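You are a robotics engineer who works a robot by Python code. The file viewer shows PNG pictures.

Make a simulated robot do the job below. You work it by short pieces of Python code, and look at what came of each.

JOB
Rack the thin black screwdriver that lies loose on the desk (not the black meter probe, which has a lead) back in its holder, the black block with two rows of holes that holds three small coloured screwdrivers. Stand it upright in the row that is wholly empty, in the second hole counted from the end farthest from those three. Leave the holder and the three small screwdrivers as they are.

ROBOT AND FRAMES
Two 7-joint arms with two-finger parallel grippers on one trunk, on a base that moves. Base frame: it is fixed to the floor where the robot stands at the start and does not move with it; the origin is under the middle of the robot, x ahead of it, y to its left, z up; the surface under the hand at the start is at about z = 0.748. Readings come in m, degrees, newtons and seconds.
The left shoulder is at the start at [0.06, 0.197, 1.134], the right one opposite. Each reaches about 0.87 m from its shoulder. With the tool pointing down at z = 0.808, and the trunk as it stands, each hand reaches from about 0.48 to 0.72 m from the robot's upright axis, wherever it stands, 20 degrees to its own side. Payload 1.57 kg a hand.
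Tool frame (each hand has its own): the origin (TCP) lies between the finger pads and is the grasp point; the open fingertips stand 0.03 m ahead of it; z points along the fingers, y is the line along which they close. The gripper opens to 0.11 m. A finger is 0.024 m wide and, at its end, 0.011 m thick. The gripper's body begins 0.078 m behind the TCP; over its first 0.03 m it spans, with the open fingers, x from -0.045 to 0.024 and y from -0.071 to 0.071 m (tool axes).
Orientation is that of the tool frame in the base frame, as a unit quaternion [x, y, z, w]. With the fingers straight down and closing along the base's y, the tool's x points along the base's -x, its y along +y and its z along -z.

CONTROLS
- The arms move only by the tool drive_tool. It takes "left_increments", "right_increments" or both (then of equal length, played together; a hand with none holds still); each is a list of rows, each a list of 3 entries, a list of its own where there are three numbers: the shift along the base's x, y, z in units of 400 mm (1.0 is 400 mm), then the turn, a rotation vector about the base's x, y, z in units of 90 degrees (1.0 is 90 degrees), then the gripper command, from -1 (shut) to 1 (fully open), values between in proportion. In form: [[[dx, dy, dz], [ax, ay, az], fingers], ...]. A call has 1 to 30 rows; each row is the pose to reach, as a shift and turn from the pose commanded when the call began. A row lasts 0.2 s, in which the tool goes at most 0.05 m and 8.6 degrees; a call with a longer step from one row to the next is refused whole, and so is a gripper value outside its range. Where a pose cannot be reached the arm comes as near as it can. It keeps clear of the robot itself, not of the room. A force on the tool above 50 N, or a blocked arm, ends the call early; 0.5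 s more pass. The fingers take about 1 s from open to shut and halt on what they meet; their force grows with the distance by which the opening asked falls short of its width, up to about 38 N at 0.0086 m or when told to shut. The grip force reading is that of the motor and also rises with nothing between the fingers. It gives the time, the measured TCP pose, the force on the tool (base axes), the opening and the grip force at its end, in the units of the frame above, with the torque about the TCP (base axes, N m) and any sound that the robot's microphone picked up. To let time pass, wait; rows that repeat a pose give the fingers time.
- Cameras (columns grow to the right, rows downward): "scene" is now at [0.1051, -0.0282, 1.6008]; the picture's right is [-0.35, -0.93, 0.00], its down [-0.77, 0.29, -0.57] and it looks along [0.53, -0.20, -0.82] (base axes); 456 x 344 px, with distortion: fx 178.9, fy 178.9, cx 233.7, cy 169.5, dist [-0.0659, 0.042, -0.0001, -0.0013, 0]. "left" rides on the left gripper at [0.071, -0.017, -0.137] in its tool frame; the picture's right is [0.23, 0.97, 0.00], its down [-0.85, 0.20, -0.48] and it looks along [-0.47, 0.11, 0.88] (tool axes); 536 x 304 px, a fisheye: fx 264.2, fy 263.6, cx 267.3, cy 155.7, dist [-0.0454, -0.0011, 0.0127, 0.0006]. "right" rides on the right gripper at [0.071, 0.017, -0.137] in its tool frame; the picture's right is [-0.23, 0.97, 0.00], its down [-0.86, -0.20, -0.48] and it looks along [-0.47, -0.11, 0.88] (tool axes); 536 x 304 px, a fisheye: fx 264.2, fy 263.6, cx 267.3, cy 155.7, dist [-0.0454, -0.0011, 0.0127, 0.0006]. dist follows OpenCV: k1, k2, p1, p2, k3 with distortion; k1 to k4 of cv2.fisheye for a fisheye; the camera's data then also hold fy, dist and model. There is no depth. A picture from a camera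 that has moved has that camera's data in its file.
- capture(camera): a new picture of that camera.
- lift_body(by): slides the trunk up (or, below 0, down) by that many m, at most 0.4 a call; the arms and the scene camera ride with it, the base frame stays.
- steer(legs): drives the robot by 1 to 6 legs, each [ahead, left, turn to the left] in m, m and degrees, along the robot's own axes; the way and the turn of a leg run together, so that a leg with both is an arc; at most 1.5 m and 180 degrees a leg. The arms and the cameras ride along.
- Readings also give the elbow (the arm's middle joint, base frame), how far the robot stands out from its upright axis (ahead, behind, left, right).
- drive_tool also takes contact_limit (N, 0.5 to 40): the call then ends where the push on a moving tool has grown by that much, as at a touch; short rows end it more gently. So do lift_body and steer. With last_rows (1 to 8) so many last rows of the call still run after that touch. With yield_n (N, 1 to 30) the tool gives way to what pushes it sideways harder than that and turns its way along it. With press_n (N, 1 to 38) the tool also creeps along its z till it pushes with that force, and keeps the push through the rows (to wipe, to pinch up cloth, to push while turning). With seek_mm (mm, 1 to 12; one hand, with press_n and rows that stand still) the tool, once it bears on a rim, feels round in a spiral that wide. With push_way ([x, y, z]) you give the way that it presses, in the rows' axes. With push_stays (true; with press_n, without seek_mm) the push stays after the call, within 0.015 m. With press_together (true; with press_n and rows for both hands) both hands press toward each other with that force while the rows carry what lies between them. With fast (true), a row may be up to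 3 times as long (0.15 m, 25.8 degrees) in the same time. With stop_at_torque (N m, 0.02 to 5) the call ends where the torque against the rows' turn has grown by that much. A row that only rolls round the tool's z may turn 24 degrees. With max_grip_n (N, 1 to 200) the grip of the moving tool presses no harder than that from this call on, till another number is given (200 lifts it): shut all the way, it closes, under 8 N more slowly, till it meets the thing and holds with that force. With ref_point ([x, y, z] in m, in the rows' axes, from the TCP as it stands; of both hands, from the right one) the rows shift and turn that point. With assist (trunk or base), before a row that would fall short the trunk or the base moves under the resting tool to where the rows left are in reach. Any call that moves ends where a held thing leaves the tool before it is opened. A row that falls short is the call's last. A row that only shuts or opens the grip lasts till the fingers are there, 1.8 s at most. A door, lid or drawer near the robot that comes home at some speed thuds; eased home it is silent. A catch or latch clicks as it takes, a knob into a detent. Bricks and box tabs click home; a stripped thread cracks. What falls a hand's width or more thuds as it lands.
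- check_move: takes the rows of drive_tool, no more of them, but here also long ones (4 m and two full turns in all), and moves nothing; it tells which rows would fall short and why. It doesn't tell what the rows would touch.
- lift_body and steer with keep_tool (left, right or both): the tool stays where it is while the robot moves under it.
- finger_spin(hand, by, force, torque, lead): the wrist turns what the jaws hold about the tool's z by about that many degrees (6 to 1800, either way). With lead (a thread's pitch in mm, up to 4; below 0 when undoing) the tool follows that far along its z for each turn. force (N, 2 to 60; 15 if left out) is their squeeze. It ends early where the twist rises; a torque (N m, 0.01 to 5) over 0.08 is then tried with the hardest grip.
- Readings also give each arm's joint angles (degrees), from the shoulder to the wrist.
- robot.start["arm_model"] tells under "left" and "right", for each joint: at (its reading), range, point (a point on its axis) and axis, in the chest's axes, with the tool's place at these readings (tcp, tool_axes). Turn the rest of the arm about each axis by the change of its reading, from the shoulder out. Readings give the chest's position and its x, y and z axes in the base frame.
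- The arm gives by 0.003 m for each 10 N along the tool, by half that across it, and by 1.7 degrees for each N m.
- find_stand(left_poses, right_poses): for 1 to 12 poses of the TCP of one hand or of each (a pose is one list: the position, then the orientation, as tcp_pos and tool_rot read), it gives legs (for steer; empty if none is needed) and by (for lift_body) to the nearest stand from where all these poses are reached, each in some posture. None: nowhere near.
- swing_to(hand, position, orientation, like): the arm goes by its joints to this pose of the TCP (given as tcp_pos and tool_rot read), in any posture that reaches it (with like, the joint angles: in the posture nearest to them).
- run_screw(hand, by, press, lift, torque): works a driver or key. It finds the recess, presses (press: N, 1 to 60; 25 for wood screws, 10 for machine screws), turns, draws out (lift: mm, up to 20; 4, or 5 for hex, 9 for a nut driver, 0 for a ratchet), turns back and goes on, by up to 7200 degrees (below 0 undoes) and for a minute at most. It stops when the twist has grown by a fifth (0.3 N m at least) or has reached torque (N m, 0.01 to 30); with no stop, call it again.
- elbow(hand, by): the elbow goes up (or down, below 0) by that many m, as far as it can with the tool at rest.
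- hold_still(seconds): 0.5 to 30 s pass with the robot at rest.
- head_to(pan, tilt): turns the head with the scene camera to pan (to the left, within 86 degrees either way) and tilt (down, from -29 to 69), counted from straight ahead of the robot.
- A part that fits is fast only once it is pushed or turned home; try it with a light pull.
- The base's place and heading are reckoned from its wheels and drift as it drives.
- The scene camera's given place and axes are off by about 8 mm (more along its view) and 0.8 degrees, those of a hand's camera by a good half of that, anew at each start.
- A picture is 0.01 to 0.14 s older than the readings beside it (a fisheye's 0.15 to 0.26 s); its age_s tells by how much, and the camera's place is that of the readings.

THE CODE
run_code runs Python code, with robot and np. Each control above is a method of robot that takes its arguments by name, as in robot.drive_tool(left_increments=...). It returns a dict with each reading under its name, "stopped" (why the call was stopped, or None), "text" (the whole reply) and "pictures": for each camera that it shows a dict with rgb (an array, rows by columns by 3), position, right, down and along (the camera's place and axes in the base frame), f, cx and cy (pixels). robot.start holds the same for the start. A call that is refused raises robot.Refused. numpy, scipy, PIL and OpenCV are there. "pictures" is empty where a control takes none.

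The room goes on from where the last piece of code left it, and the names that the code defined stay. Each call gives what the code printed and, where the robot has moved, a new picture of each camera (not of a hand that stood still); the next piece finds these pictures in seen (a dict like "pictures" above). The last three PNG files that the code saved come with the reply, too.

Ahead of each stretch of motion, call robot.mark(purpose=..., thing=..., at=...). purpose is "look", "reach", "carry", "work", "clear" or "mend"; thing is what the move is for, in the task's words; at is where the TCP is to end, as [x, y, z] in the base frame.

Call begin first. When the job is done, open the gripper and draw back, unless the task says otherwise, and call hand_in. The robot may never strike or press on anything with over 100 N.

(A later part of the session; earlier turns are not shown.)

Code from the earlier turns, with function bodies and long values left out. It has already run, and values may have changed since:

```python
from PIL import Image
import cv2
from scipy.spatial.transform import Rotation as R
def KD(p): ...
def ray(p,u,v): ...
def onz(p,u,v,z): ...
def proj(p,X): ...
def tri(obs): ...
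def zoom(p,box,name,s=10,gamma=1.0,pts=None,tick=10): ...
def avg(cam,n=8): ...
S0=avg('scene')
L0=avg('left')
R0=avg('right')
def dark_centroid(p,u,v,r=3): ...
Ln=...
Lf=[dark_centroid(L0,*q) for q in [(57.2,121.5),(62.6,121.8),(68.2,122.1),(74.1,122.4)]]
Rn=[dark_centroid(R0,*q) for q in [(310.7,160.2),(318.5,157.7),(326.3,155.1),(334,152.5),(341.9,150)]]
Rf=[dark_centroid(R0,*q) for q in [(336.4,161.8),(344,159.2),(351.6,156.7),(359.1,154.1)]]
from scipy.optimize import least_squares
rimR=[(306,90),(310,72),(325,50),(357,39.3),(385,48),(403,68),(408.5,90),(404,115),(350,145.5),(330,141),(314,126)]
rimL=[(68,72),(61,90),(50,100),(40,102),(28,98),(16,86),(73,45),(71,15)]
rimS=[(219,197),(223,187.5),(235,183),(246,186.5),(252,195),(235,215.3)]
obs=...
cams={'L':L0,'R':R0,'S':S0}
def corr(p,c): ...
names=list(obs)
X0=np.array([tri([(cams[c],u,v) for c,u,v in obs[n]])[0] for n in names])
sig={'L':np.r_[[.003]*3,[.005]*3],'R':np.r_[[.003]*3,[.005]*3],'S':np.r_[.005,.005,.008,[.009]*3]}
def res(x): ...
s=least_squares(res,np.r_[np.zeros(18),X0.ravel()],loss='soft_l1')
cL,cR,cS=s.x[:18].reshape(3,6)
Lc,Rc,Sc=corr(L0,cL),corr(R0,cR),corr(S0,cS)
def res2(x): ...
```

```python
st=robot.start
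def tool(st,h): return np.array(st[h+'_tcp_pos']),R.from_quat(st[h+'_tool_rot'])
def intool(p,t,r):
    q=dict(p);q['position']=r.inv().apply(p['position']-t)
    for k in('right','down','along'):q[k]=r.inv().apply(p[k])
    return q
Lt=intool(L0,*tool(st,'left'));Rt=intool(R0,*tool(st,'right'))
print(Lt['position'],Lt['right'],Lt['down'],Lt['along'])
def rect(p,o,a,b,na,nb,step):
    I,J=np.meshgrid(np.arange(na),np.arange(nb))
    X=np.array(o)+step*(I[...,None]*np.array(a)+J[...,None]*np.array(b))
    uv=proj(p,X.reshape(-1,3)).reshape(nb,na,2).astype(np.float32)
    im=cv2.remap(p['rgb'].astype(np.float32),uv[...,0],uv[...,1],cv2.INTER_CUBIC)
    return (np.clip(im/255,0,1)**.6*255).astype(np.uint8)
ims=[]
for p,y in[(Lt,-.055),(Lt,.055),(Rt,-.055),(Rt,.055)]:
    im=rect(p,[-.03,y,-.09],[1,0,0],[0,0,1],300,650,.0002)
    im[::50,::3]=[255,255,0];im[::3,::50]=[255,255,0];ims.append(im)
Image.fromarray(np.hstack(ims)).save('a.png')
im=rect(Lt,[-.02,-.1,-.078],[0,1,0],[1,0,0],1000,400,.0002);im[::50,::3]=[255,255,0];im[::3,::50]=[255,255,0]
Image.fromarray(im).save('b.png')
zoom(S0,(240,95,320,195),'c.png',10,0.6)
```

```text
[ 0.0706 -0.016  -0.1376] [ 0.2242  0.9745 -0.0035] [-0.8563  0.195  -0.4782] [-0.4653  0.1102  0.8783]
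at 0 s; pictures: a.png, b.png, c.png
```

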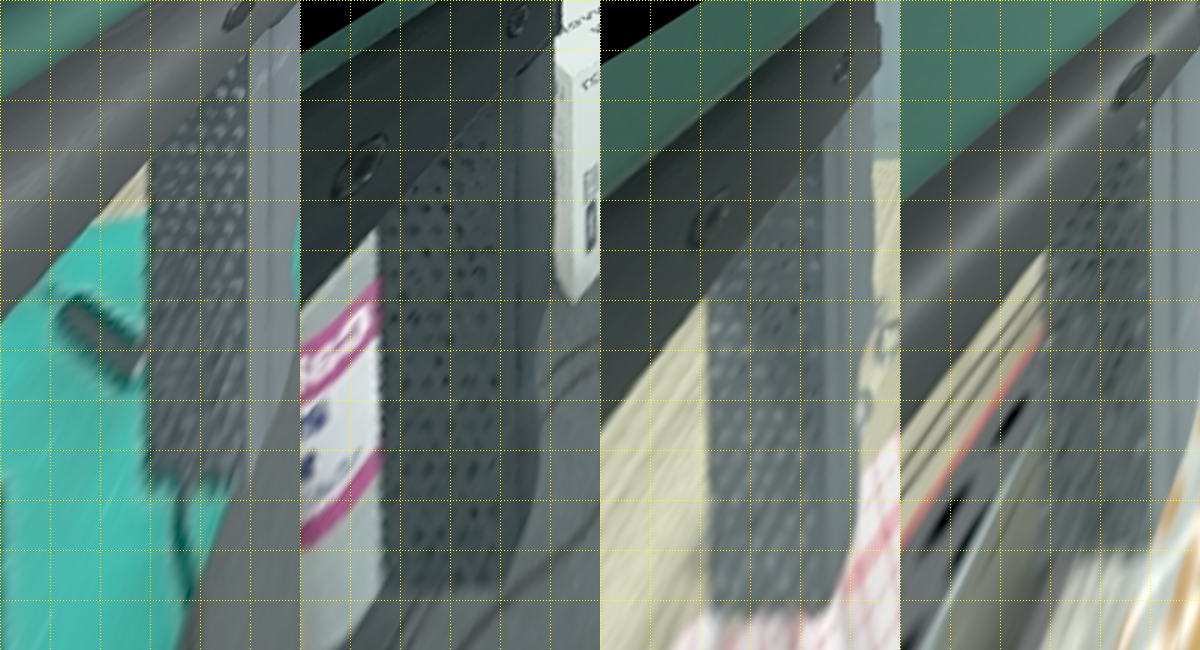

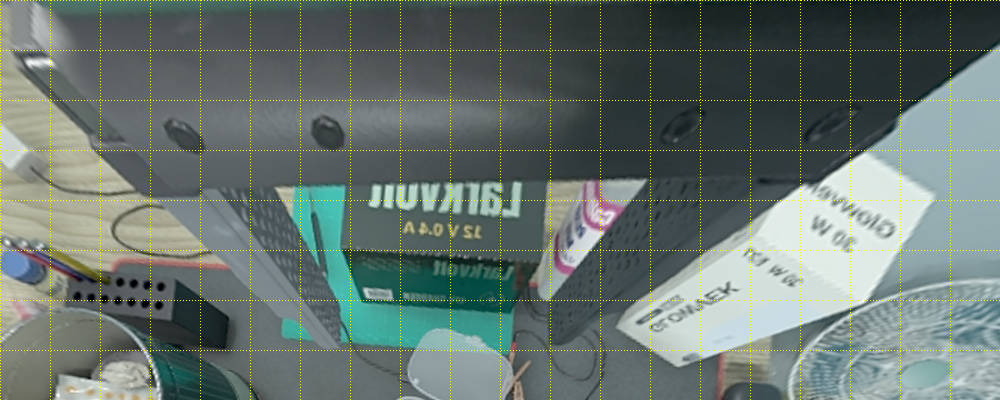

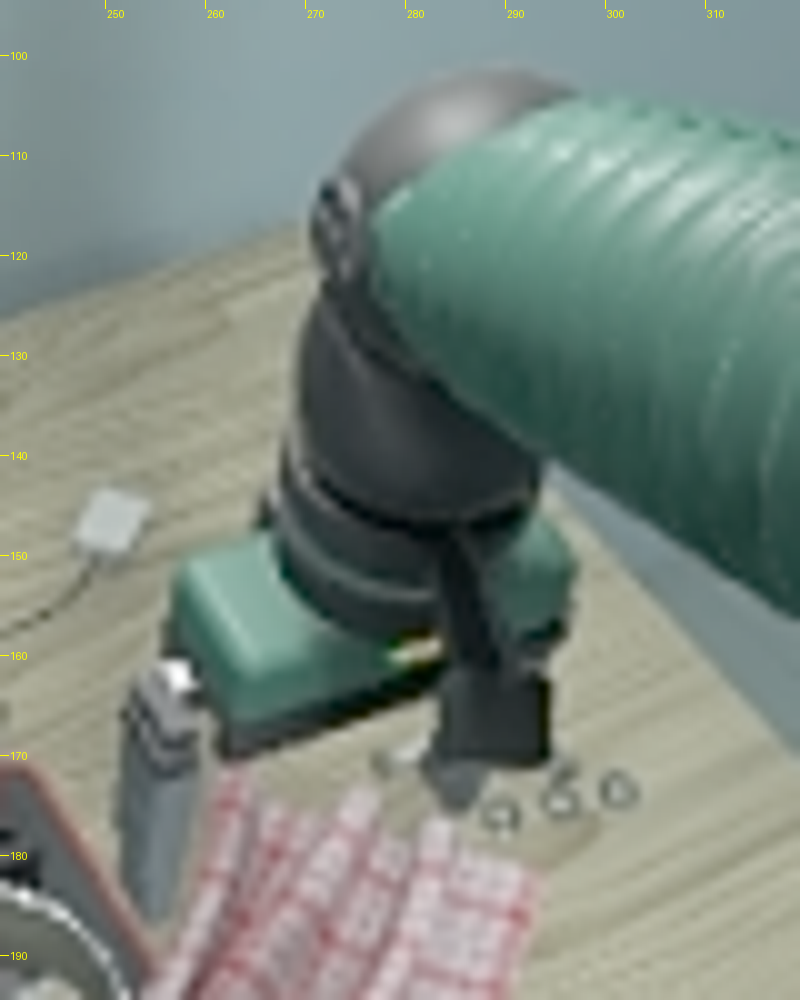

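```python
ims=[]
for p in (Lt,Rt):
    im=rect(p,[.021,-.1,-.14],[0,1,0],[0,0,1],1000,450,.0002);im[::50,::3]=[255,255,0];im[::3,::50]=[255,255,0];ims.append(im)
Image.fromarray(np.vstack(ims)).save('a.png')
t,r=tool(st,'right')
pts=[t+r.apply([x,y,z]) for x in(-.045,.024) for y in(-.055,.055) for z in(-.078,-.108,-.13)]+[t+r.apply([x,y,.03]) for x in(-.012,.012) for y in(-.066,.066)]
zoom(S0,(240,95,320,195),'c.png',10,0.6,pts=proj(Sc,np.array(pts)))
AM=robot.start['arm_model']
def fk(q,h='left',chest=np.array([0.0019,-0.0003,1.133])):
    m=AM[h];Rm=np.eye(3);tm=np.zeros(3);ps=[]
    for i in range(7):
        p=np.array(m['point'][i]);a=np.array(m['axis'][i]);a=a/np.linalg.norm(a)
        ps.append(Rm@p+tm+chest)
        Ri=R.from_rotvec(a*np.radians(q[i]-m['at'][i])).as_matrix()
        tm=Rm@(p-Ri@p)+tm;Rm=Rm@Ri
    return Rm@np.array(m['tcp'])+tm+chest,R.from_matrix(Rm@np.array(m['tool_axes']).T),np.array(ps)
def ik(t,r,q0,h='left',w=2e-5):
    lo,hi=np.array(AM[h]['range']).T
    def f(q):
        a,b,_=fk(q,h);return np.r_[a-t,.2*(b*r.inv()).as_rotvec(),w*(q-q0)]
    s=least_squares(f,np.clip(q0,lo+.1,hi-.1),bounds=(lo,hi));return s.x,np.linalg.norm(s.fun[:6])
Rdown=R.from_quat([0,1,0,0])
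def pickR(head,alpha,flip):
    return R.from_euler('z',head,degrees=True)*R.from_euler('y',-alpha,degrees=True)*Rdown*R.from_euler('z',180*flip,degrees=True)
def placeR(azi,alpha,flip):  # azi: the way the fingers point, seen from above
    return R.from_euler('z',azi+180,degrees=True)*R.from_euler('y',90,degrees=True)*pickR(0,alpha,flip)
q0=np.array(st['left_joint angles'])
for flip in(0,1):
  for al in(0,30,45):
    r=pickR(-10,al,flip);t=np.array([.605,-.003,.757])-r.apply([0,0,.027])
    qq=q0.copy();qq[6]-=170*flip
    q,e=ik(t,r,qq);print(flip,al,'pick',q.round(),round(e,4))
    for azi in(-60,-75,-90):
        r=placeR(azi,al,flip);t=np.array([.513,-.157,.89])-r.apply([0,0,.027])
        q2,e=ik(t,r,np.array([10,45,-30,90,70,70,-100*(1-flip)+30.]));print('   ',azi,q2.round(),round(e,4),fk(q2)[2][3])
```

```text
0 0 pick [-21.  75.  -1.  51.   2.  54.   9.] 0.0
    -60 [  5.  77.  26. 109. 125.  71. -18.] 0.0 [0.3702 0.2098 1.1715]
    -75 [  1.  76.  17.  97. 107.  72.   3.] 0.0 [0.3693 0.1926 1.1792]
    -90 [-5. 79.  8. 80. 93. 80. 21.] 0.0 [0.3699 0.1664 1.1613]
0 30 pick [-31.  61. -10.  95.   7.  -4.  11.] 0.0
    -60 [-10.  50.  17. 117. 139.  41.  -0.] 0.0 [0.3138 0.1441 1.3086]
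    -75 [-12.  52.   8. 107. 107.  45.  22.] 0.0 [0.3197 0.1385 1.2979]
    -90 [-19.  57.  -5.  92.  89.  60.  36.] 0.0 [0.3268 0.1111 1.2722]
0 45 pick [-33.  64.  -9. 104.  15. -31.   6.] 0.0
    -60 [-10.  44.  22. 111. 131.  15.  12.] 0.0 [0.2948 0.1434 1.3332]
    -75 [-27.  46.  -5. 103.  93.  37.  48.] 0.0 [0.2813 0.0881 1.3259]
    -90 [-31.  52. -16.  91.  81.  54.  52.] 0.0 [0.2922 0.0672 1.2979]
1 0 pick [ -20.   75.    0.   51.   -0.   54. -170.] 0.0
    -60 [ -49.   78.  -28.  109.  164.  103. -155.] 0.0 [ 0.2777 -0.0246  1.1669]
    -75 [ -36.   78.  -25.   97.  139.  103. -158.] 0.0 [0.3204 0.0273 1.166 ]
    -90 [ -12.   78.   -1.   80.  101.   87. -158.] 0.0 [0.3652 0.136  1.1633]
1 30 pick [ -31.   61.  -10.   95.    2.   -4. -164.] 0.0
    -60 [ -1.  52.  26. 117. -38. -36.  -9.] 0.0 [0.3248 0.1757 1.2987]
    -75 [ 29.  79.  62. 107. -22.   1. -65.] 0.0 [0.3449 0.3188 1.1765]
    -90 [  23.   77.   56.   92.   14.   25. -105.] 0.0 [0.3539 0.2901 1.1869]
1 45 pick [ -35.   64.  -11.  104.   13.  -31. -170.] 0.0
    -60 [  3.  50.  38. 111. -13.  -9. -31.] 0.0 [0.3156 0.188  1.3139]
    -75 [ 14.  59.  49. 103.  -3.   7. -63.] 0.0 [0.3374 0.2381 1.2723]
    -90 [ 17.  69.  57.  91. 164. -27. 112.] 0.0 [0.3523 0.2565 1.2278]
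at 0 s; pictures: a.png, c.png
```

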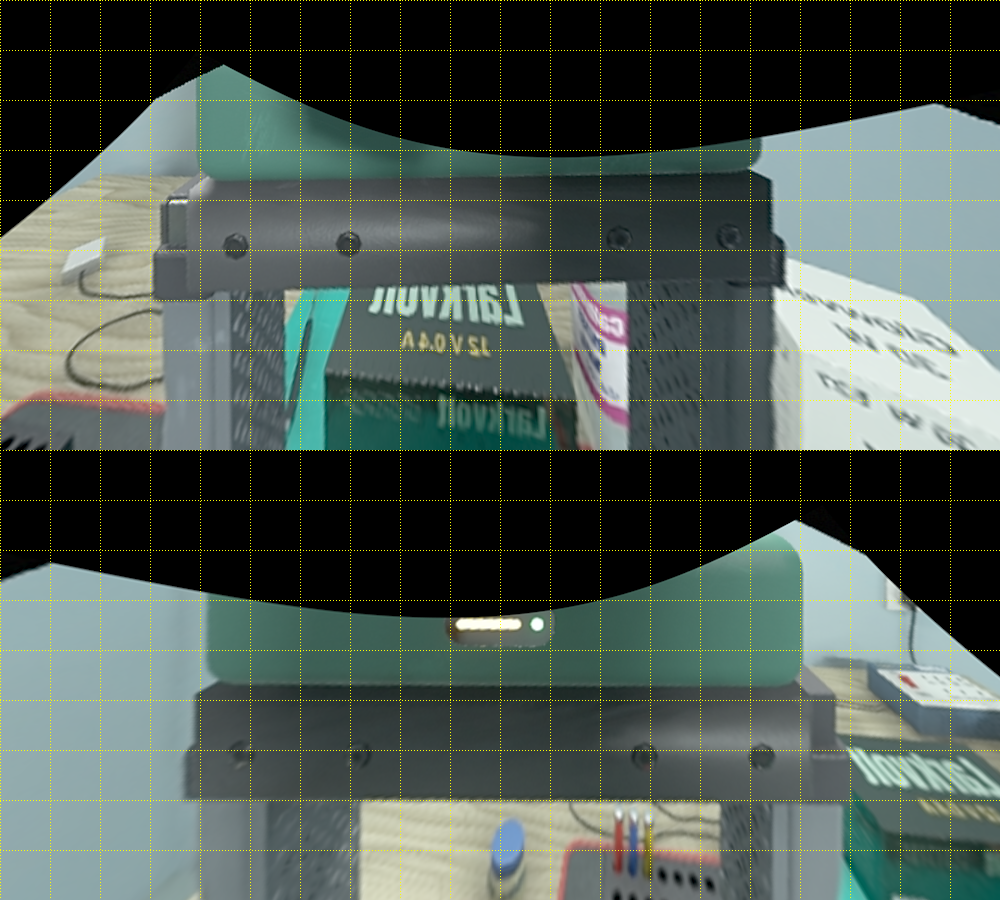

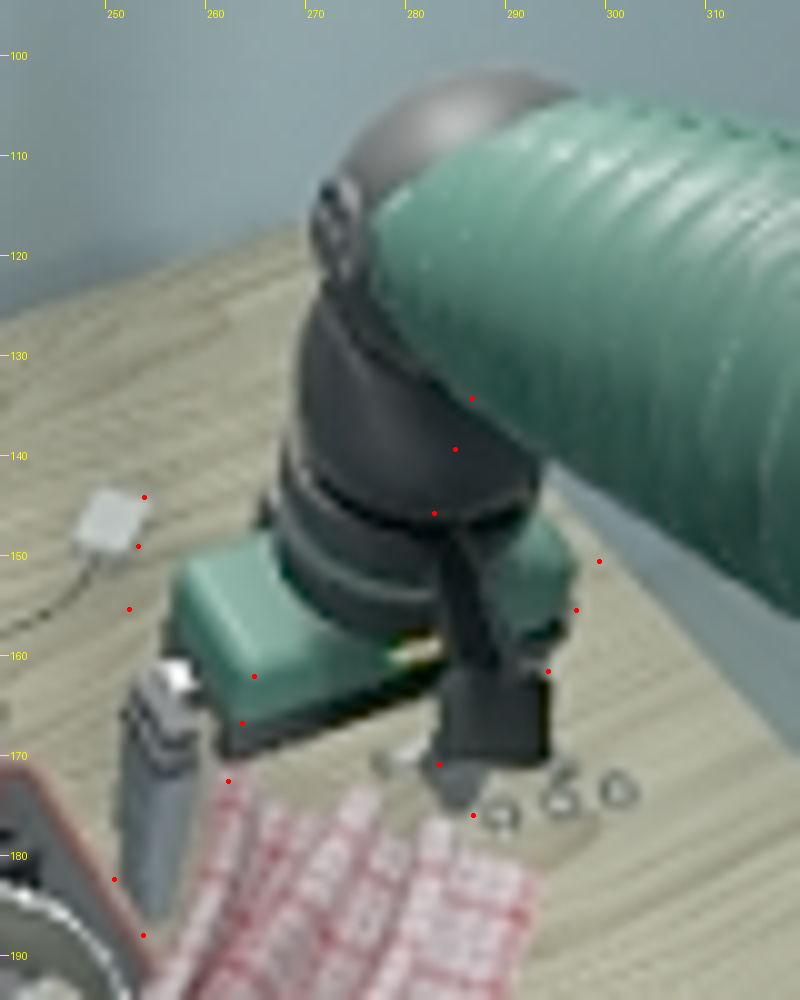

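```python
cmd_t,cmd_r=tool(st,'left')
def gval(w): return float(np.clip(w/0.055-1,-1,1))
def mkrows(poses):
    rows=[];prev=np.zeros(3);pt,pr=cmd_t,cmd_r;ms=ma=0
    for t,r,w in poses:
        rv=(r*cmd_r.inv()).as_rotvec();n=np.linalg.norm(rv)
        if n>1e-6:
            alt=rv*(1-2*np.pi/n)
            if np.linalg.norm(alt-prev)<np.linalg.norm(rv-prev): rv=alt
        prev=rv;ms=max(ms,np.linalg.norm(t-pt));ma=max(ma,np.degrees((r*pr.inv()).magnitude()));pt,pr=t,r
        rows.append([((t-cmd_t)/.4).tolist(),(rv/(np.pi/2)).tolist(),gval(w)])
    print('max step',round(ms,4),round(ma,2));return rows
def handR(head,alpha,roll): return R.from_euler('z',head,degrees=True)*R.from_euler('y',-alpha,degrees=True)*Rdown*R.from_euler('z',roll,degrees=True)
def ease(n,k=3):
    v=np.minimum(np.minimum(np.arange(1,n+1),np.arange(n,0,-1))/k,1);return np.cumsum(v)/v.sum()
rH=handR(-8,55,180);tH=np.array([.565,.002,.825])-rH.apply([0,0,.03]);print(tH)
for sg in(1,-1):
    poses=[]
    for s in ease(27):
        t=cmd_t+(tH-cmd_t)*np.array([s,s,s**2.5])
        poses.append((t,handR(-8*s,55*s,sg*180*s),.11+(.034-.11)*min(1,s*1.3)))
    rows=mkrows(poses)
    print(sg,robot.check_move(left_increments=rows)['text'])
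    q=q0
    for i,(t,r,w) in enumerate(poses):
        q,e=ik(t,r,q)
        if i%4==2:print(t,q.round(),round(e,4))
    if sg==1: rows1,poses1=rows,poses
```

```text
[0.5407 0.0054 0.8422]
max step 0.0164 7.83
1 every row is in reach
[0.4383 0.1266 1.0056] [-13.  14.  -2. 117.  -0.  44.  -4.] 0.0
[0.4561 0.1055 1.0013] [-12.  13.   3. 121.  -7.  33. -25.] 0.0
[0.4739 0.0844 0.9893] [-15.  15.   4. 125. -20.  20. -39.] 0.0
[0.4917 0.0634 0.9675] [-37.  20. -17. 128. -46.   5. -37.] 0.0
[0.5095 0.0423 0.9339] [-71.  41. -52. 130. -39. -19. -57.] 0.0
[0.5273 0.0212 0.887 ] [-82.  69. -60. 128. -24. -37. -75.] 0.0
[0.5407 0.0054 0.8422] [-88.  91. -62. 122. -10. -41. -86.] 0.0
max step 0.0164 7.34
-1 left hand would fall short: row 15, 16, 17, 18, 19, 20, 21, 22, 23, 24, 25, 26, 27 (row 15: the arm would meet the robot's body; short by 0.01 m and 7.0 degrees; another posture of the arm reaches the last pose; with assist the robot looks for a place from which the rows are in reach)
[0.4383 0.1266 1.0056] [-17.  14.  -7. 117.   1.  44.  24.] 0.0
[0.4561 0.1055 1.0013] [-25.  14. -12. 121.  -0.  33.  56.] 0.0
[0.4739 0.0844 0.9893] [-37.  15. -20. 125.  -1.  19.  88.] 0.0
[0.4917 0.0634 0.9675] [-48.  21. -29. 128.   9.   4. 111.] 0.0
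[0.5095 0.0423 0.9339] [-42.  29. -18. 130.  21. -15. 130.] 0.0
[0.5273 0.0212 0.887 ] [-33.  41.  -5. 128.  24. -37. 156.] 0.0
[0.5407 0.0054 0.8422] [-23.  54.   7. 122.  24. -54. 172.] 0.0
at 0 s; pictures: scene
```

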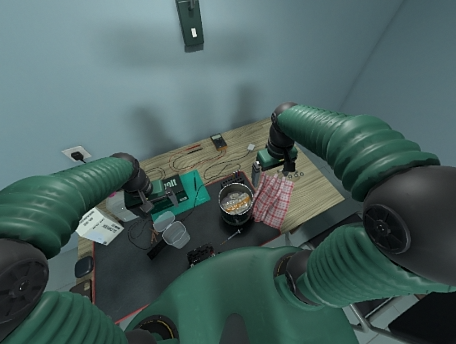

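```python
def boxpts(x,y,z,n=7):
    g=np.stack(np.meshgrid(np.linspace(*x,n),np.linspace(*y,2*n),np.linspace(*z,n)),-1).reshape(-1,3);return g
def handpts(w):
    a=np.linspace(0,2*np.pi,16,endpoint=False)
    wr=np.array([[.046*np.cos(i),.046*np.sin(i),z] for i in a for z in np.linspace(-.29,-.13,9)])
    return np.vstack([boxpts((-.012,.012),(w/2,w/2+.014),(-.078,.03),4),boxpts((-.012,.012),(-w/2-.014,-w/2),(-.078,.03),4),
      boxpts((-.024,.024),(-.057,.057),(-.135,-.078)),boxpts((-.045,-.024),(-.057,.057),(-.135,-.09),4),boxpts((.055,.1),(-.04,.005),(-.17,-.13),4),wr])
def dbox(P,c,h,yaw):
    q=np.abs(R.from_euler('z',-yaw,degrees=True).apply(P-c))-h
    return (np.linalg.norm(np.maximum(q,0),axis=1)+np.minimum(q.max(1),0)).min()
OB={'box':([.605,.148,.8],[.057,.097,.051],5),'tub':([.365,.135,.81],[.042,.05,.063],24),'lid':([.435,.16,.86],[.04,.05,.014],24),'holder':([.526,-.184,.793],[.02,.052,.044],7.5),'three':([.537,-.21,.86],[.005,.019,.033],7.5)}
def clear(t,r,w):
    P=t+r.apply(handpts(w));o={k:round(dbox(P,np.array(c),np.array(h),y),3) for k,(c,h,y) in OB.items()}
    q=np.stack([np.linalg.norm(P[:,:2]-[.4,-.152],axis=1)-.075,P[:,2]-.91],1)
    o['tin']=round((np.linalg.norm(np.maximum(q,0),axis=1)+np.minimum(q.max(1),0)).min(),3);return {k:float(v) for k,v in o.items()}
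for p in poses1[10::4]:print(clear(*p))
rG=handR(-8,55,180);CORN=np.array([-.012,0,.03]);tG=np.array([.605,-.003,.753])-rG.apply(CORN);print('grasp',tG,clear(tG,rG,.025))
chain=poses1[2::3]+[(tG,rG,.02),(tG+[-.03,0,.12],rG,0)]
for azi in(-50,-65):
    ch=list(chain)
    rP=handR(azi,35,0);print((rP*placeR(azi,55,1).inv()).magnitude())
    tP=np.array([.513,-.157,.95])-rP.apply(CORN)
    for s in np.linspace(.125,1,8):ch.append((chain[-1][0]*(1-s)+tP*s+[0,0,.03*np.sin(np.pi*s)],handR(-8+(azi+8)*s,55-20*s,180*(1-s)),0))
    ch.append((tP-[0,0,.08],rP,0));print(clear(*ch[-1]))
    print(robot.check_move(left_increments=mkrows(ch))['text'])
```

```text
{'box': 0.127, 'tub': 0.075, 'lid': 0.072, 'holder': 0.23, 'three': 0.271, 'tin': 0.145}
{'box': 0.102, 'tub': 0.075, 'lid': 0.06, 'holder': 0.21, 'three': 0.241, 'tin': 0.15}
{'box': 0.061, 'tub': 0.088, 'lid': 0.069, 'holder': 0.163, 'three': 0.201, 'tin': 0.119}
{'box': 0.013, 'tub': 0.042, 'lid': 0.038, 'holder': 0.119, 'three': 0.176, 'tin': 0.05}
{'box': 0.013, 'tub': 0.022, 'lid': 0.02, 'holder': 0.103, 'three': 0.155, 'tin': 0.043}
grasp [ 0.5875 -0.0005  0.78  ] {'box': 0.009, 'tub': 0.03, 'lid': 0.034, 'holder': 0.081, 'three': 0.141, 'tin': 0.047}
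1.4946834900704541e-16
{'box': 0.143, 'tub': 0.118, 'lid': 0.129, 'holder': 0.019, 'three': 0.037, 'tin': 0.003}
max step 0.1237 23.49
every row is in reach
0.0
{'box': 0.133, 'tub': 0.113, 'lid': 0.109, 'holder': 0.019, 'three': 0.039, 'tin': 0.012}
max step 0.1237 23.49
every row is in reach
at 0 s; pictures: scene
```

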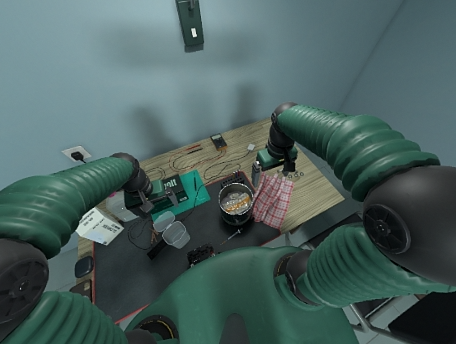

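```python
def go(poses,**kw):
    global cmd_t,cmd_r,last
    last=robot.drive_tool(left_increments=mkrows(poses),**kw)
    if last['stopped'] is None: cmd_t,cmd_r=poses[-1][0].copy(),poses[-1][1]
    else: cmd_t,cmd_r=tool(last,'left')
    print(last['text']);t,r=tool(last,'left');print('err',t-cmd_t,np.degrees((r*cmd_r.inv()).as_rotvec()))
rH=handR(-8,55,180);tH=np.array([.56,-.006,.835])-rH.apply([0,0,.03])
poses=[(cmd_t+(tH-cmd_t)*np.array([s,1-(1-s)**1.5,s**2.5]),handR(-8*s,55*s,180*s),.11+(.034-.11)*min(1,s*1.3)) for s in ease(26)]
for p in poses[12::2]:print(clear(*p))
ck=robot.check_move(left_increments=mkrows(poses))['text'];print(ck)
if 'every row' in ck:
    robot.mark(purpose='reach',thing='thin black screwdriver',at=tH.tolist())
    go(poses);st1=last
    L1=avg('left');S1=avg('scene');R1=avg('right')
    zoom(L1,(0,0,536,304),'a.png',3,.7,tick=20)
```

```text
{'box': 0.119, 'tub': 0.082, 'lid': 0.076, 'holder': 0.201, 'three': 0.235, 'tin': 0.124}
{'box': 0.102, 'tub': 0.088, 'lid': 0.077, 'holder': 0.185, 'three': 0.211, 'tin': 0.126}
{'box': 0.082, 'tub': 0.101, 'lid': 0.083, 'holder': 0.161, 'three': 0.189, 'tin': 0.12}
{'box': 0.06, 'tub': 0.094, 'lid': 0.093, 'holder': 0.137, 'three': 0.173, 'tin': 0.096}
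{'box': 0.038, 'tub': 0.07, 'lid': 0.07, 'holder': 0.115, 'three': 0.162, 'tin': 0.061}
{'box': 0.02, 'tub': 0.051, 'lid': 0.046, 'holder': 0.098, 'three': 0.156, 'tin': 0.029}
{'box': 0.021, 'tub': 0.035, 'lid': 0.033, 'holder': 0.094, 'three': 0.153, 'tin': 0.033}
max step 0.0153 8.16
every row is in reach
max step 0.0153 8.16
time_s: 7.3
left_tcp_pos: [0.5361, -0.0018, 0.8541]
left_tool_rot: [0.885, -0.064, 0.459, 0.032]
left_force: [0.0, -0.1, 0.3]
left_torque: [-0.03, 0.01, -0.03]
left_gripper_width: 0.0331
left_grip_force: 0.1
left_joint angles: [-26.9, 51.4, 5.0, 124.1, -154.3, 52.3, -6.9]
left_elbow: [0.2949, 0.0771, 1.3003]
right_tcp_pos: [0.363, -0.2669, 1.0802]
right_tool_rot: [0.0, 1.0, 0.001, -0.001]
right_force: [0.6, 0.4, 0.1]
right_torque: [0.0, 0.0, 0.03]
right_gripper_width: 0.1101
right_grip_force: 0.1
right_joint angles: [7.8, -2.4, -4.8, 121.9, -0.2, 60.5, -12.5]
right_elbow: [0.0809, -0.2018, 1.4439]
left joints allow a turn about the tool's z of: [0.0, -250.0]
trunk travel left (down, up): [-0.629, 0.361]
robot x, y, heading: [-0.0008, -0.0001, -0.2]
stands out: [0.569, 0.311, 0.302, 0.337]
chest position: [0.0012, -0.0011, 1.1331]
chest axes: [[1.0, 0.0, -0.0018], [0.0, 1.0, 0.001], [0.0018, -0.001, 1.0]]
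head pan, tilt: [-20.8, 55.4]
err [0.0004 0.0008 0.0019] [ 0.1456  0.1633 -0.2094]
at 7 s; pictures: scene, left, a.png
```

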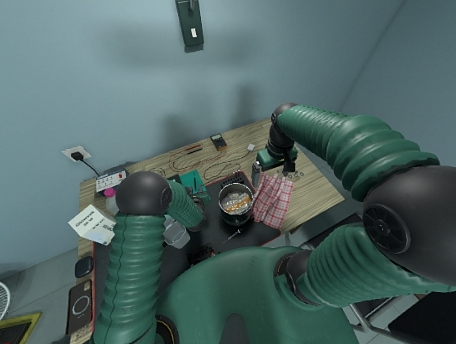

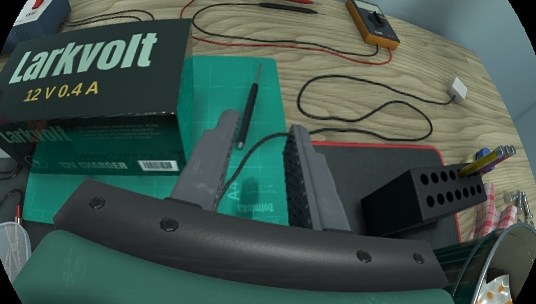

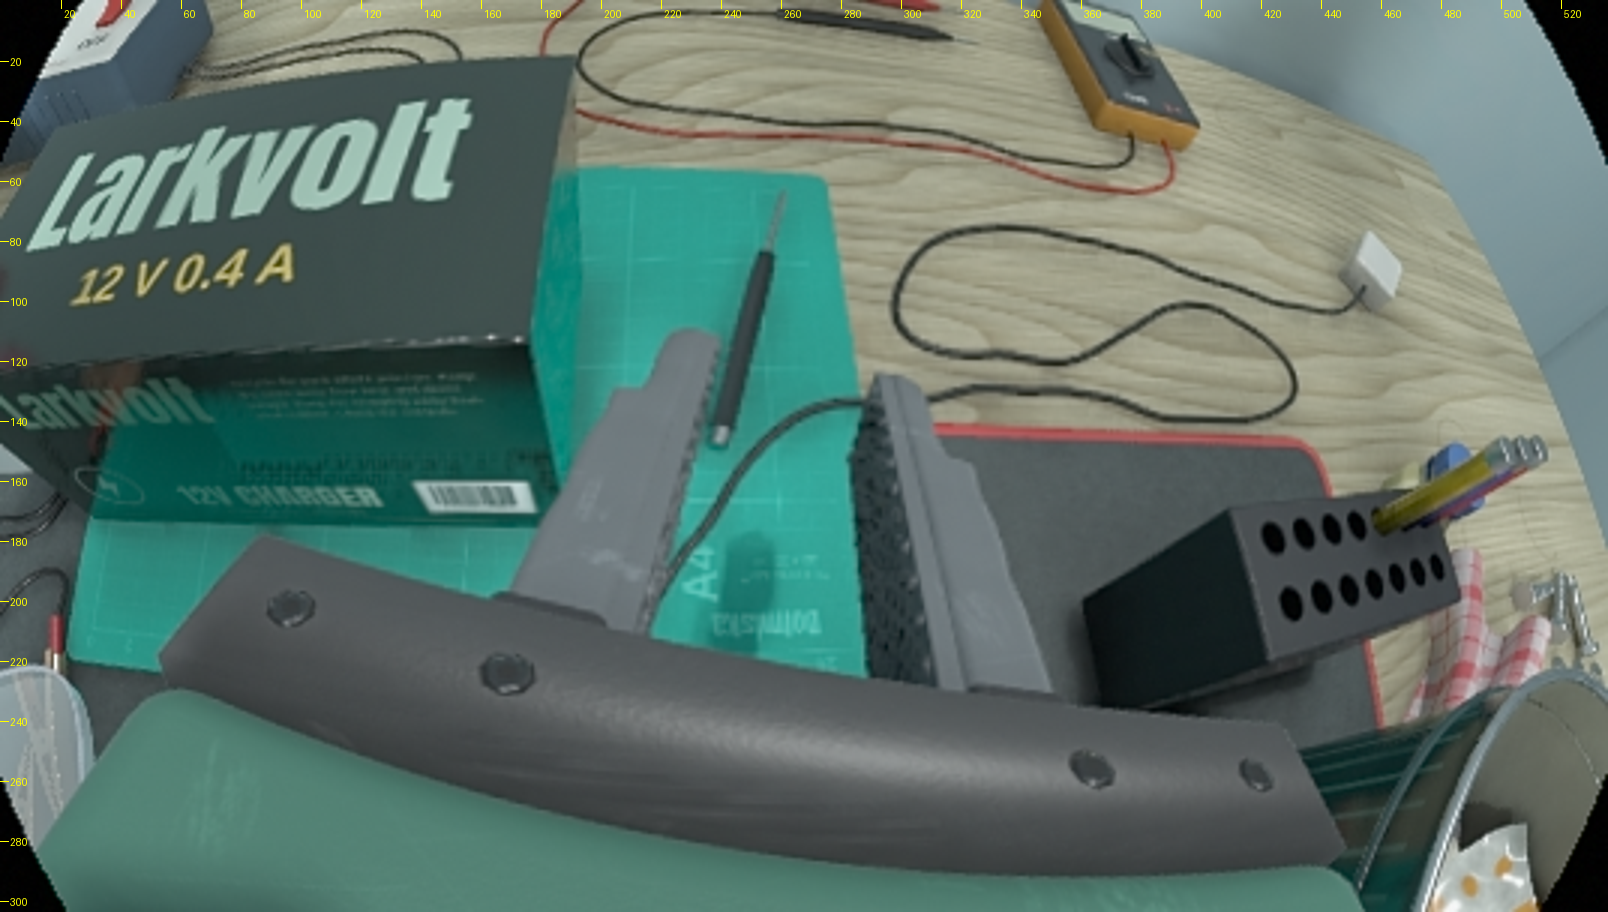

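```python
zoom(L1,(170,50,320,180),'a.png',9,.7)
zoom(L1,(350,130,530,250),'b.png',8,.6)
zoom(L0,(135,130,205,205),'c.png',14,.7,tick=5)
```

```text
at 7 s; pictures: a.png, b.png, c.png
```

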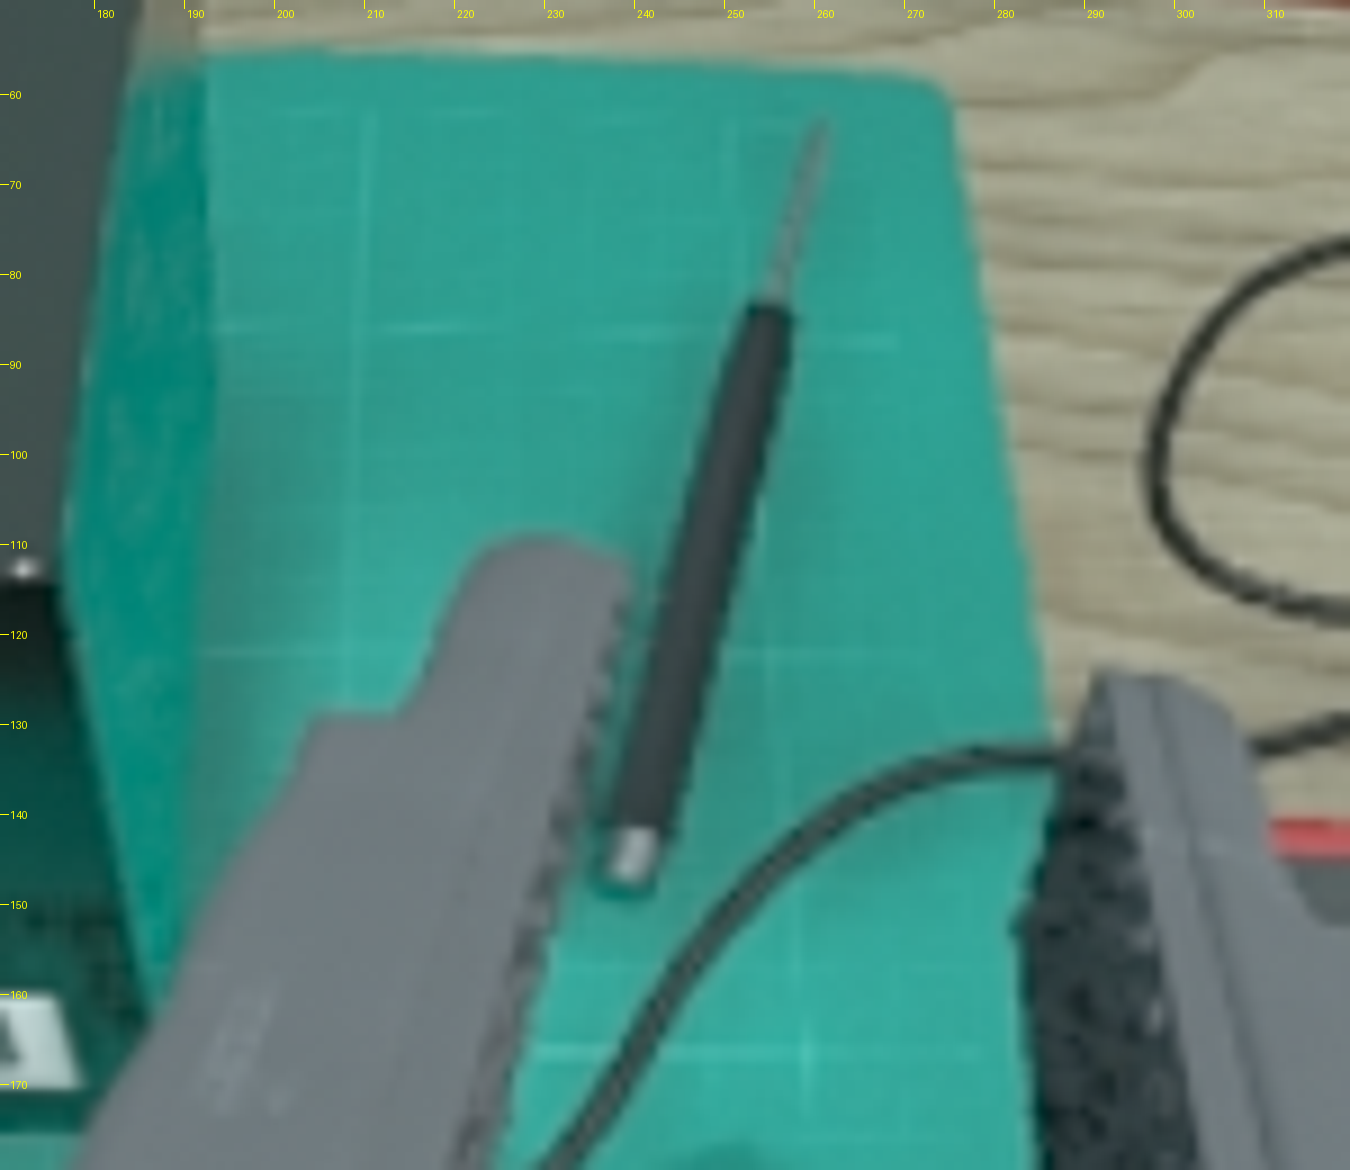

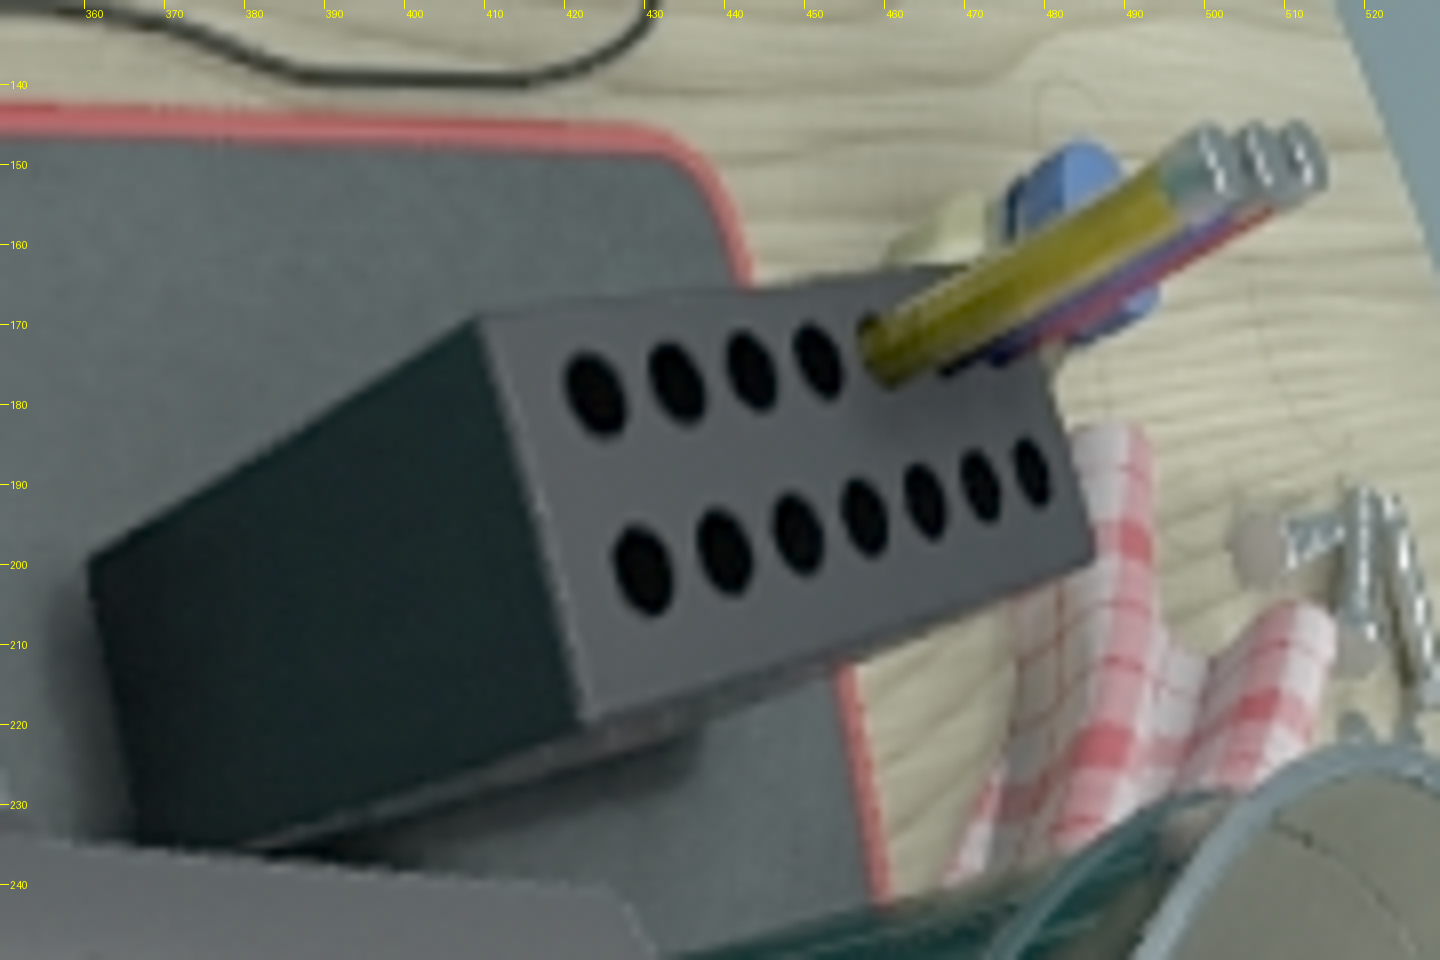

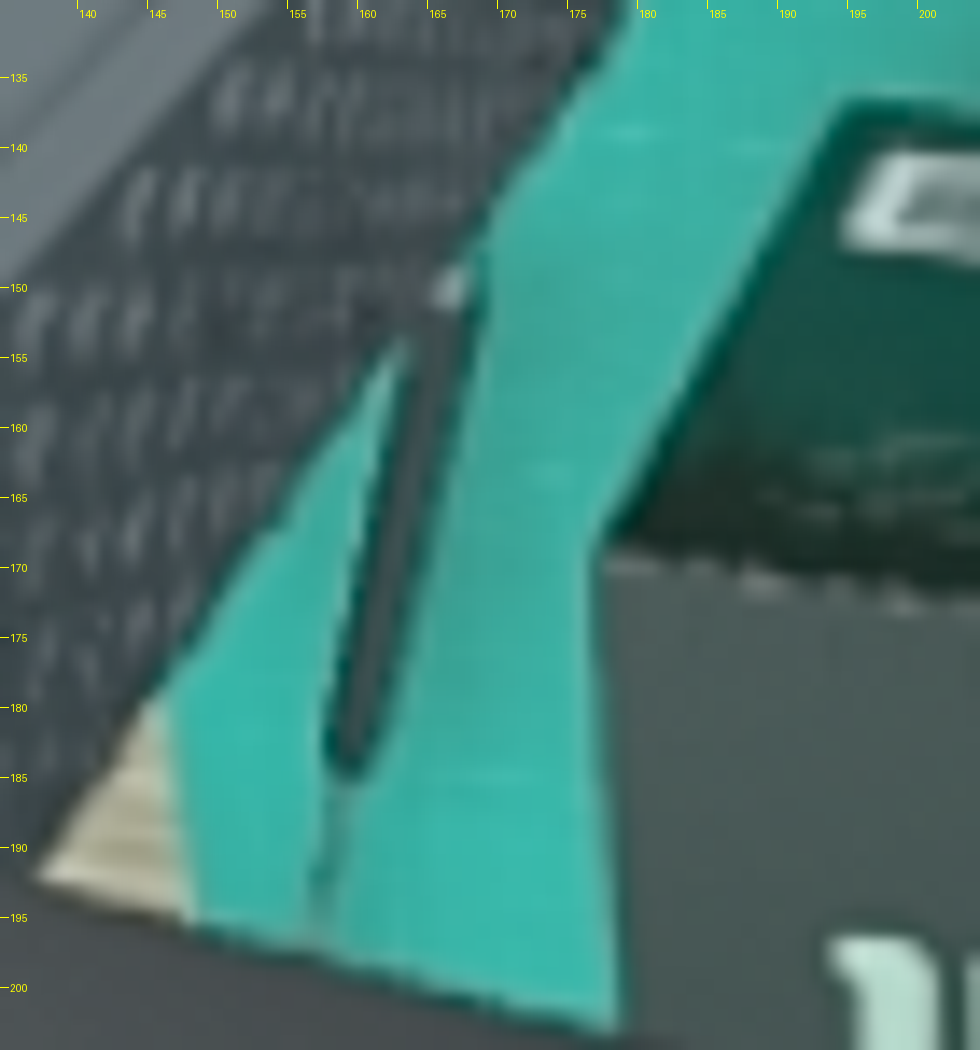

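```python
def hole_c(p,u,v,r=7):
    g=cv2.resize(p['rgb'].astype(np.float32).mean(2),None,fx=8,fy=8,interpolation=cv2.INTER_CUBIC)
    U,V=int((u+.5)*8),int((v+.5)*8);x0,y0=max(U-8*r,0),max(V-8*r,0);s=g[y0:V+8*r,x0:U+8*r]
    th=(np.percentile(s,5)+np.percentile(s,80))/2
    n,lab=cv2.connectedComponents((s<th).astype(np.uint8));ys,xs=np.nonzero(lab==lab[V-y0,U-x0])
    return ((xs.mean()+x0+.5)/8-.5,(ys.mean()+y0+.5)/8-.5),len(xs)/64
obs['n5']=[('L',*Ln[5])];obs['n6']=[('L',*Ln[6])]
area={}
for n,q in dict(n6=(429.8,200.8),n5=(440,198.4),n4=(449.2,196.2),n3=(457.6,194),n2=(465.2,192),n1=(472,190.2),n0=(478.4,188.4),f6=(424,178.6),f5=(434,177.2),f4=(443.3,175.8),f3=(451.8,174.5)).items():
    c,a=hole_c(L1,*q);obs[n].append(('L1',*c));area[n]=(c,a)
obs['dcap']=[('L',166.6,151.3),('L1',240.7,142.3)]
obs['dneck']=[('L',159.2,185),('L1',255.2,83.6),('S',194.1,176.7)]
obs['box_tFR'].append(('L1',176.2,113.3));obs['box_bFL'].append(('L1',31.3,172.3));obs['barcode'].append(('L1',157.7,164.8))
obs['green_FL'].append(('L1',20.7,220));obs['white'].append(('L1',459.2,87.2))
obs['h_tNL']=[('L',77.8,102.2),('L1',422,219.5)];obs['h_tFL']=[('L',81.2,128.4),('L1',409.3,168.8)];obs['h_bFL']=[('L',107.5,109),('L1',360.3,199.7)]
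obs['h_tNR']=[('R',301.2,155.3),('L1',486.5,199.5)]
cams['L1']=L1;toolpose={'L':tool(st,'left'),'L1':tool(st1,'left')}
Lt1=intool(L1,*toolpose['L1']);print(Lt1['position'],Lt1['right'],Lt1['down'],Lt1['along'])
fing=[((1,-.0165),(239.5,112)),((1,.0165),(291.5,124)),((-1,.0165),(282.3,152)),((1,-.055),(182,100)),((1,.055),(345,137.3)),((-1,.055),(334.5,162))]
scr=[(96.6,202.2),(168.8,224),(363.5,256),(418.2,257.5)]
def BA():
    global cL,cR,cS,XP,CC
    names=list(obs);X0=np.array([tri([(cams[c],u,v) for c,u,v in obs[n]])[0] for n in names]);lv=[k for k in cams if k[0]=='L'];nl=len(lv)
    def un(x):
        cs={k:corr(cams[k],x[6*'LRS'.index(k[0]):][:6]) for k in cams}
        for i,k in enumerate(lv): cs[k]=corr(cs[k],x[25+6*i:31+6*i])
        return cs,x[25+6*nl:].reshape(-1,3)
    idx={k:[(i,u,v) for i,n in enumerate(names) for c,u,v in obs[n] if c==k] for k in cams}
    def res(x):
        cs,X=un(x);r=[]
        for i,k in enumerate('LRS'): r+=list(x[6*i:6*i+6]/sig[k])
        r+=list(x[25:25+6*nl]/np.tile([.0005]*3+[.002]*3,nl))
        for k,l in idx.items():
            l=np.array(l);w=np.array([.25 if len(names[int(i)])==2 and k!='S' else .6 for i in l[:,0]])
            r+=list(((proj(cs[k],X[l[:,0].astype(int)])-l[:,1:])/w[:,None]).ravel())
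        lt=corr(Lt1,x[:6]);fx,fz,fo,sx,sz,sa,sb=x[18:25]
        r+=[(fx-.0115)/.001,(fz-.03)/.001,fo/.0005,(sx-.022)/.003,(sz+.09)/.01]
        r+=list(((proj(lt,[[a*fx,y+np.sign(y)*fo,fz] for (a,y),_ in fing])-[q for _,q in fing])/.7).ravel())
        r+=list(((proj(lt,[[sx,y,sz] for y in(-sa,-sb,sb,sa)])-scr)/.6).ravel())
        return r
    s=least_squares(res,np.r_[np.zeros(18),.0115,.03,0,.022,-.09,.05,.027,np.zeros(6*nl),X0.ravel()],loss='soft_l1',x_scale=.001)
    print(s.x[:18].reshape(3,6),s.x[18:25],s.x[25:25+6*nl].reshape(-1,6),s.cost,s.fun[-20:].round(1))
    cL,cR,cS=s.x[:18].reshape(3,6);CC,X=un(s.x);XP=dict(zip(names,X))
    for n in names:print(n,XP[n])
BA()
for z in(.753,.756,.759):print(z,[onz(CC['L1'],*q,z) for q in[(239.3,148.3),(240.7,142.3),(255.2,83.6),(260.9,62.8)]],np.linalg.norm(onz(CC['L1'],237.9,138,z)-onz(CC['L1'],244.9,139.8,z)))
for n,(c,a) in area.items():
    z=XP[n][2];o=onz(CC['L1'],*c,z);J=np.linalg.norm(np.cross(onz(CC['L1'],c[0]+1,c[1],z)-o,onz(CC['L1'],c[0],c[1]+1,z)-o));print(n,round(np.sqrt(a*J*4/np.pi),4),end=' ')
```

```text
[ 0.0708 -0.0163 -0.1387] [ 0.226   0.9741 -0.0004] [-0.855   0.1982 -0.4794] [-0.4669  0.1087  0.8776]
[[ 0.004  -0.0008  0.0087  0.0013 -0.0027 -0.0107]
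 [ 0.0029  0.0036 -0.0004 -0.0054  0.0038  0.0025]
 [ 0.0009  0.0012  0.0089 -0.0074  0.0003  0.008 ]] [ 0.0105  0.0286  0.0006  0.0238 -0.0895  0.0443  0.0243] [[-0.      0.0001 -0.0002 -0.0001 -0.001  -0.0009]
 [-0.      0.0002  0.0002 -0.0003 -0.0002  0.0002]] 20.734071804239285 [-0.  -0.1 -0.5 -0.6  0.7 -0.8  0.7  0.6 -0.2 -0.5  0.1  1.3 -0.   0.
 -0.1  0.1 -0.  -0.5 -0.   0.4]
box_bFR [0.5543 0.0499 0.7591]
box_tFR [0.5582 0.0498 0.8527]
box_bFL [0.5381 0.2382 0.7574]
box_tFL [0.5399 0.2373 0.8536]
green_FR [ 0.5123 -0.0547  0.755 ]
green_FL [0.4837 0.2347 0.7596]
barcode [0.5527 0.0741 0.7809]
tub_hinge [0.4011 0.1443 0.875 ]
lid_latch [0.4677 0.1761 0.8571]
plug [0.4603 0.096  0.7543]
white [ 0.7488 -0.387   0.7709]
cap0 [ 0.5412 -0.2198  0.8912]
cap1 [ 0.5395 -0.2054  0.8916]
cap2 [ 0.5382 -0.1923  0.8912]
dcap [0.5911 0.003  0.7616]
dneck [ 0.6667 -0.0093  0.7623]
n0 [ 0.5245 -0.2226  0.838 ]
n1 [ 0.5228 -0.2087  0.838 ]
n2 [ 0.521  -0.1949  0.8381]
n3 [ 0.5192 -0.1812  0.838 ]
n4 [ 0.5173 -0.1671  0.8382]
f3 [ 0.5379 -0.1789  0.8379]
f4 [ 0.5362 -0.1649  0.838 ]
f5 [ 0.5342 -0.1509  0.8383]
f6 [ 0.5324 -0.137   0.8383]
n5 [ 0.5153 -0.1526  0.8388]
n6 [ 0.5137 -0.1392  0.8384]
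h_tNL [ 0.4998 -0.1301  0.8346]
h_tFL [ 0.5424 -0.1259  0.8341]
h_bFL [ 0.5435 -0.1292  0.744 ]
h_tNR [ 0.5127 -0.237   0.8368]
0.753 [array([0.5887, 0.0034, 0.753 ]), array([0.5956, 0.0024, 0.753 ]), array([ 0.675 , -0.0103,  0.753 ]), array([ 0.7116, -0.0165,  0.753 ])] 0.0072879452174121435
0.756 [array([0.5872, 0.0036, 0.756 ]), array([0.594 , 0.0026, 0.756 ]), array([ 0.6723, -0.0099,  0.756 ]), array([ 0.7085, -0.016 ,  0.756 ])] 0.007193716928571401
0.759 [array([0.5857, 0.0038, 0.759 ]), array([0.5924, 0.0028, 0.759 ]), array([ 0.6697, -0.0095,  0.759 ]), array([ 0.7054, -0.0155,  0.759 ])] 0.007099488639730663
n6 0.0096 n5 0.0097 n4 0.0097 n3 0.0096 n2 0.0096 n1 0.0095 n0 0.0095 f6 0.0096 f5 0.0096 f4 0.0097 f3 0.0097
at 7 s; pictures: none, as the robot has not moved
```

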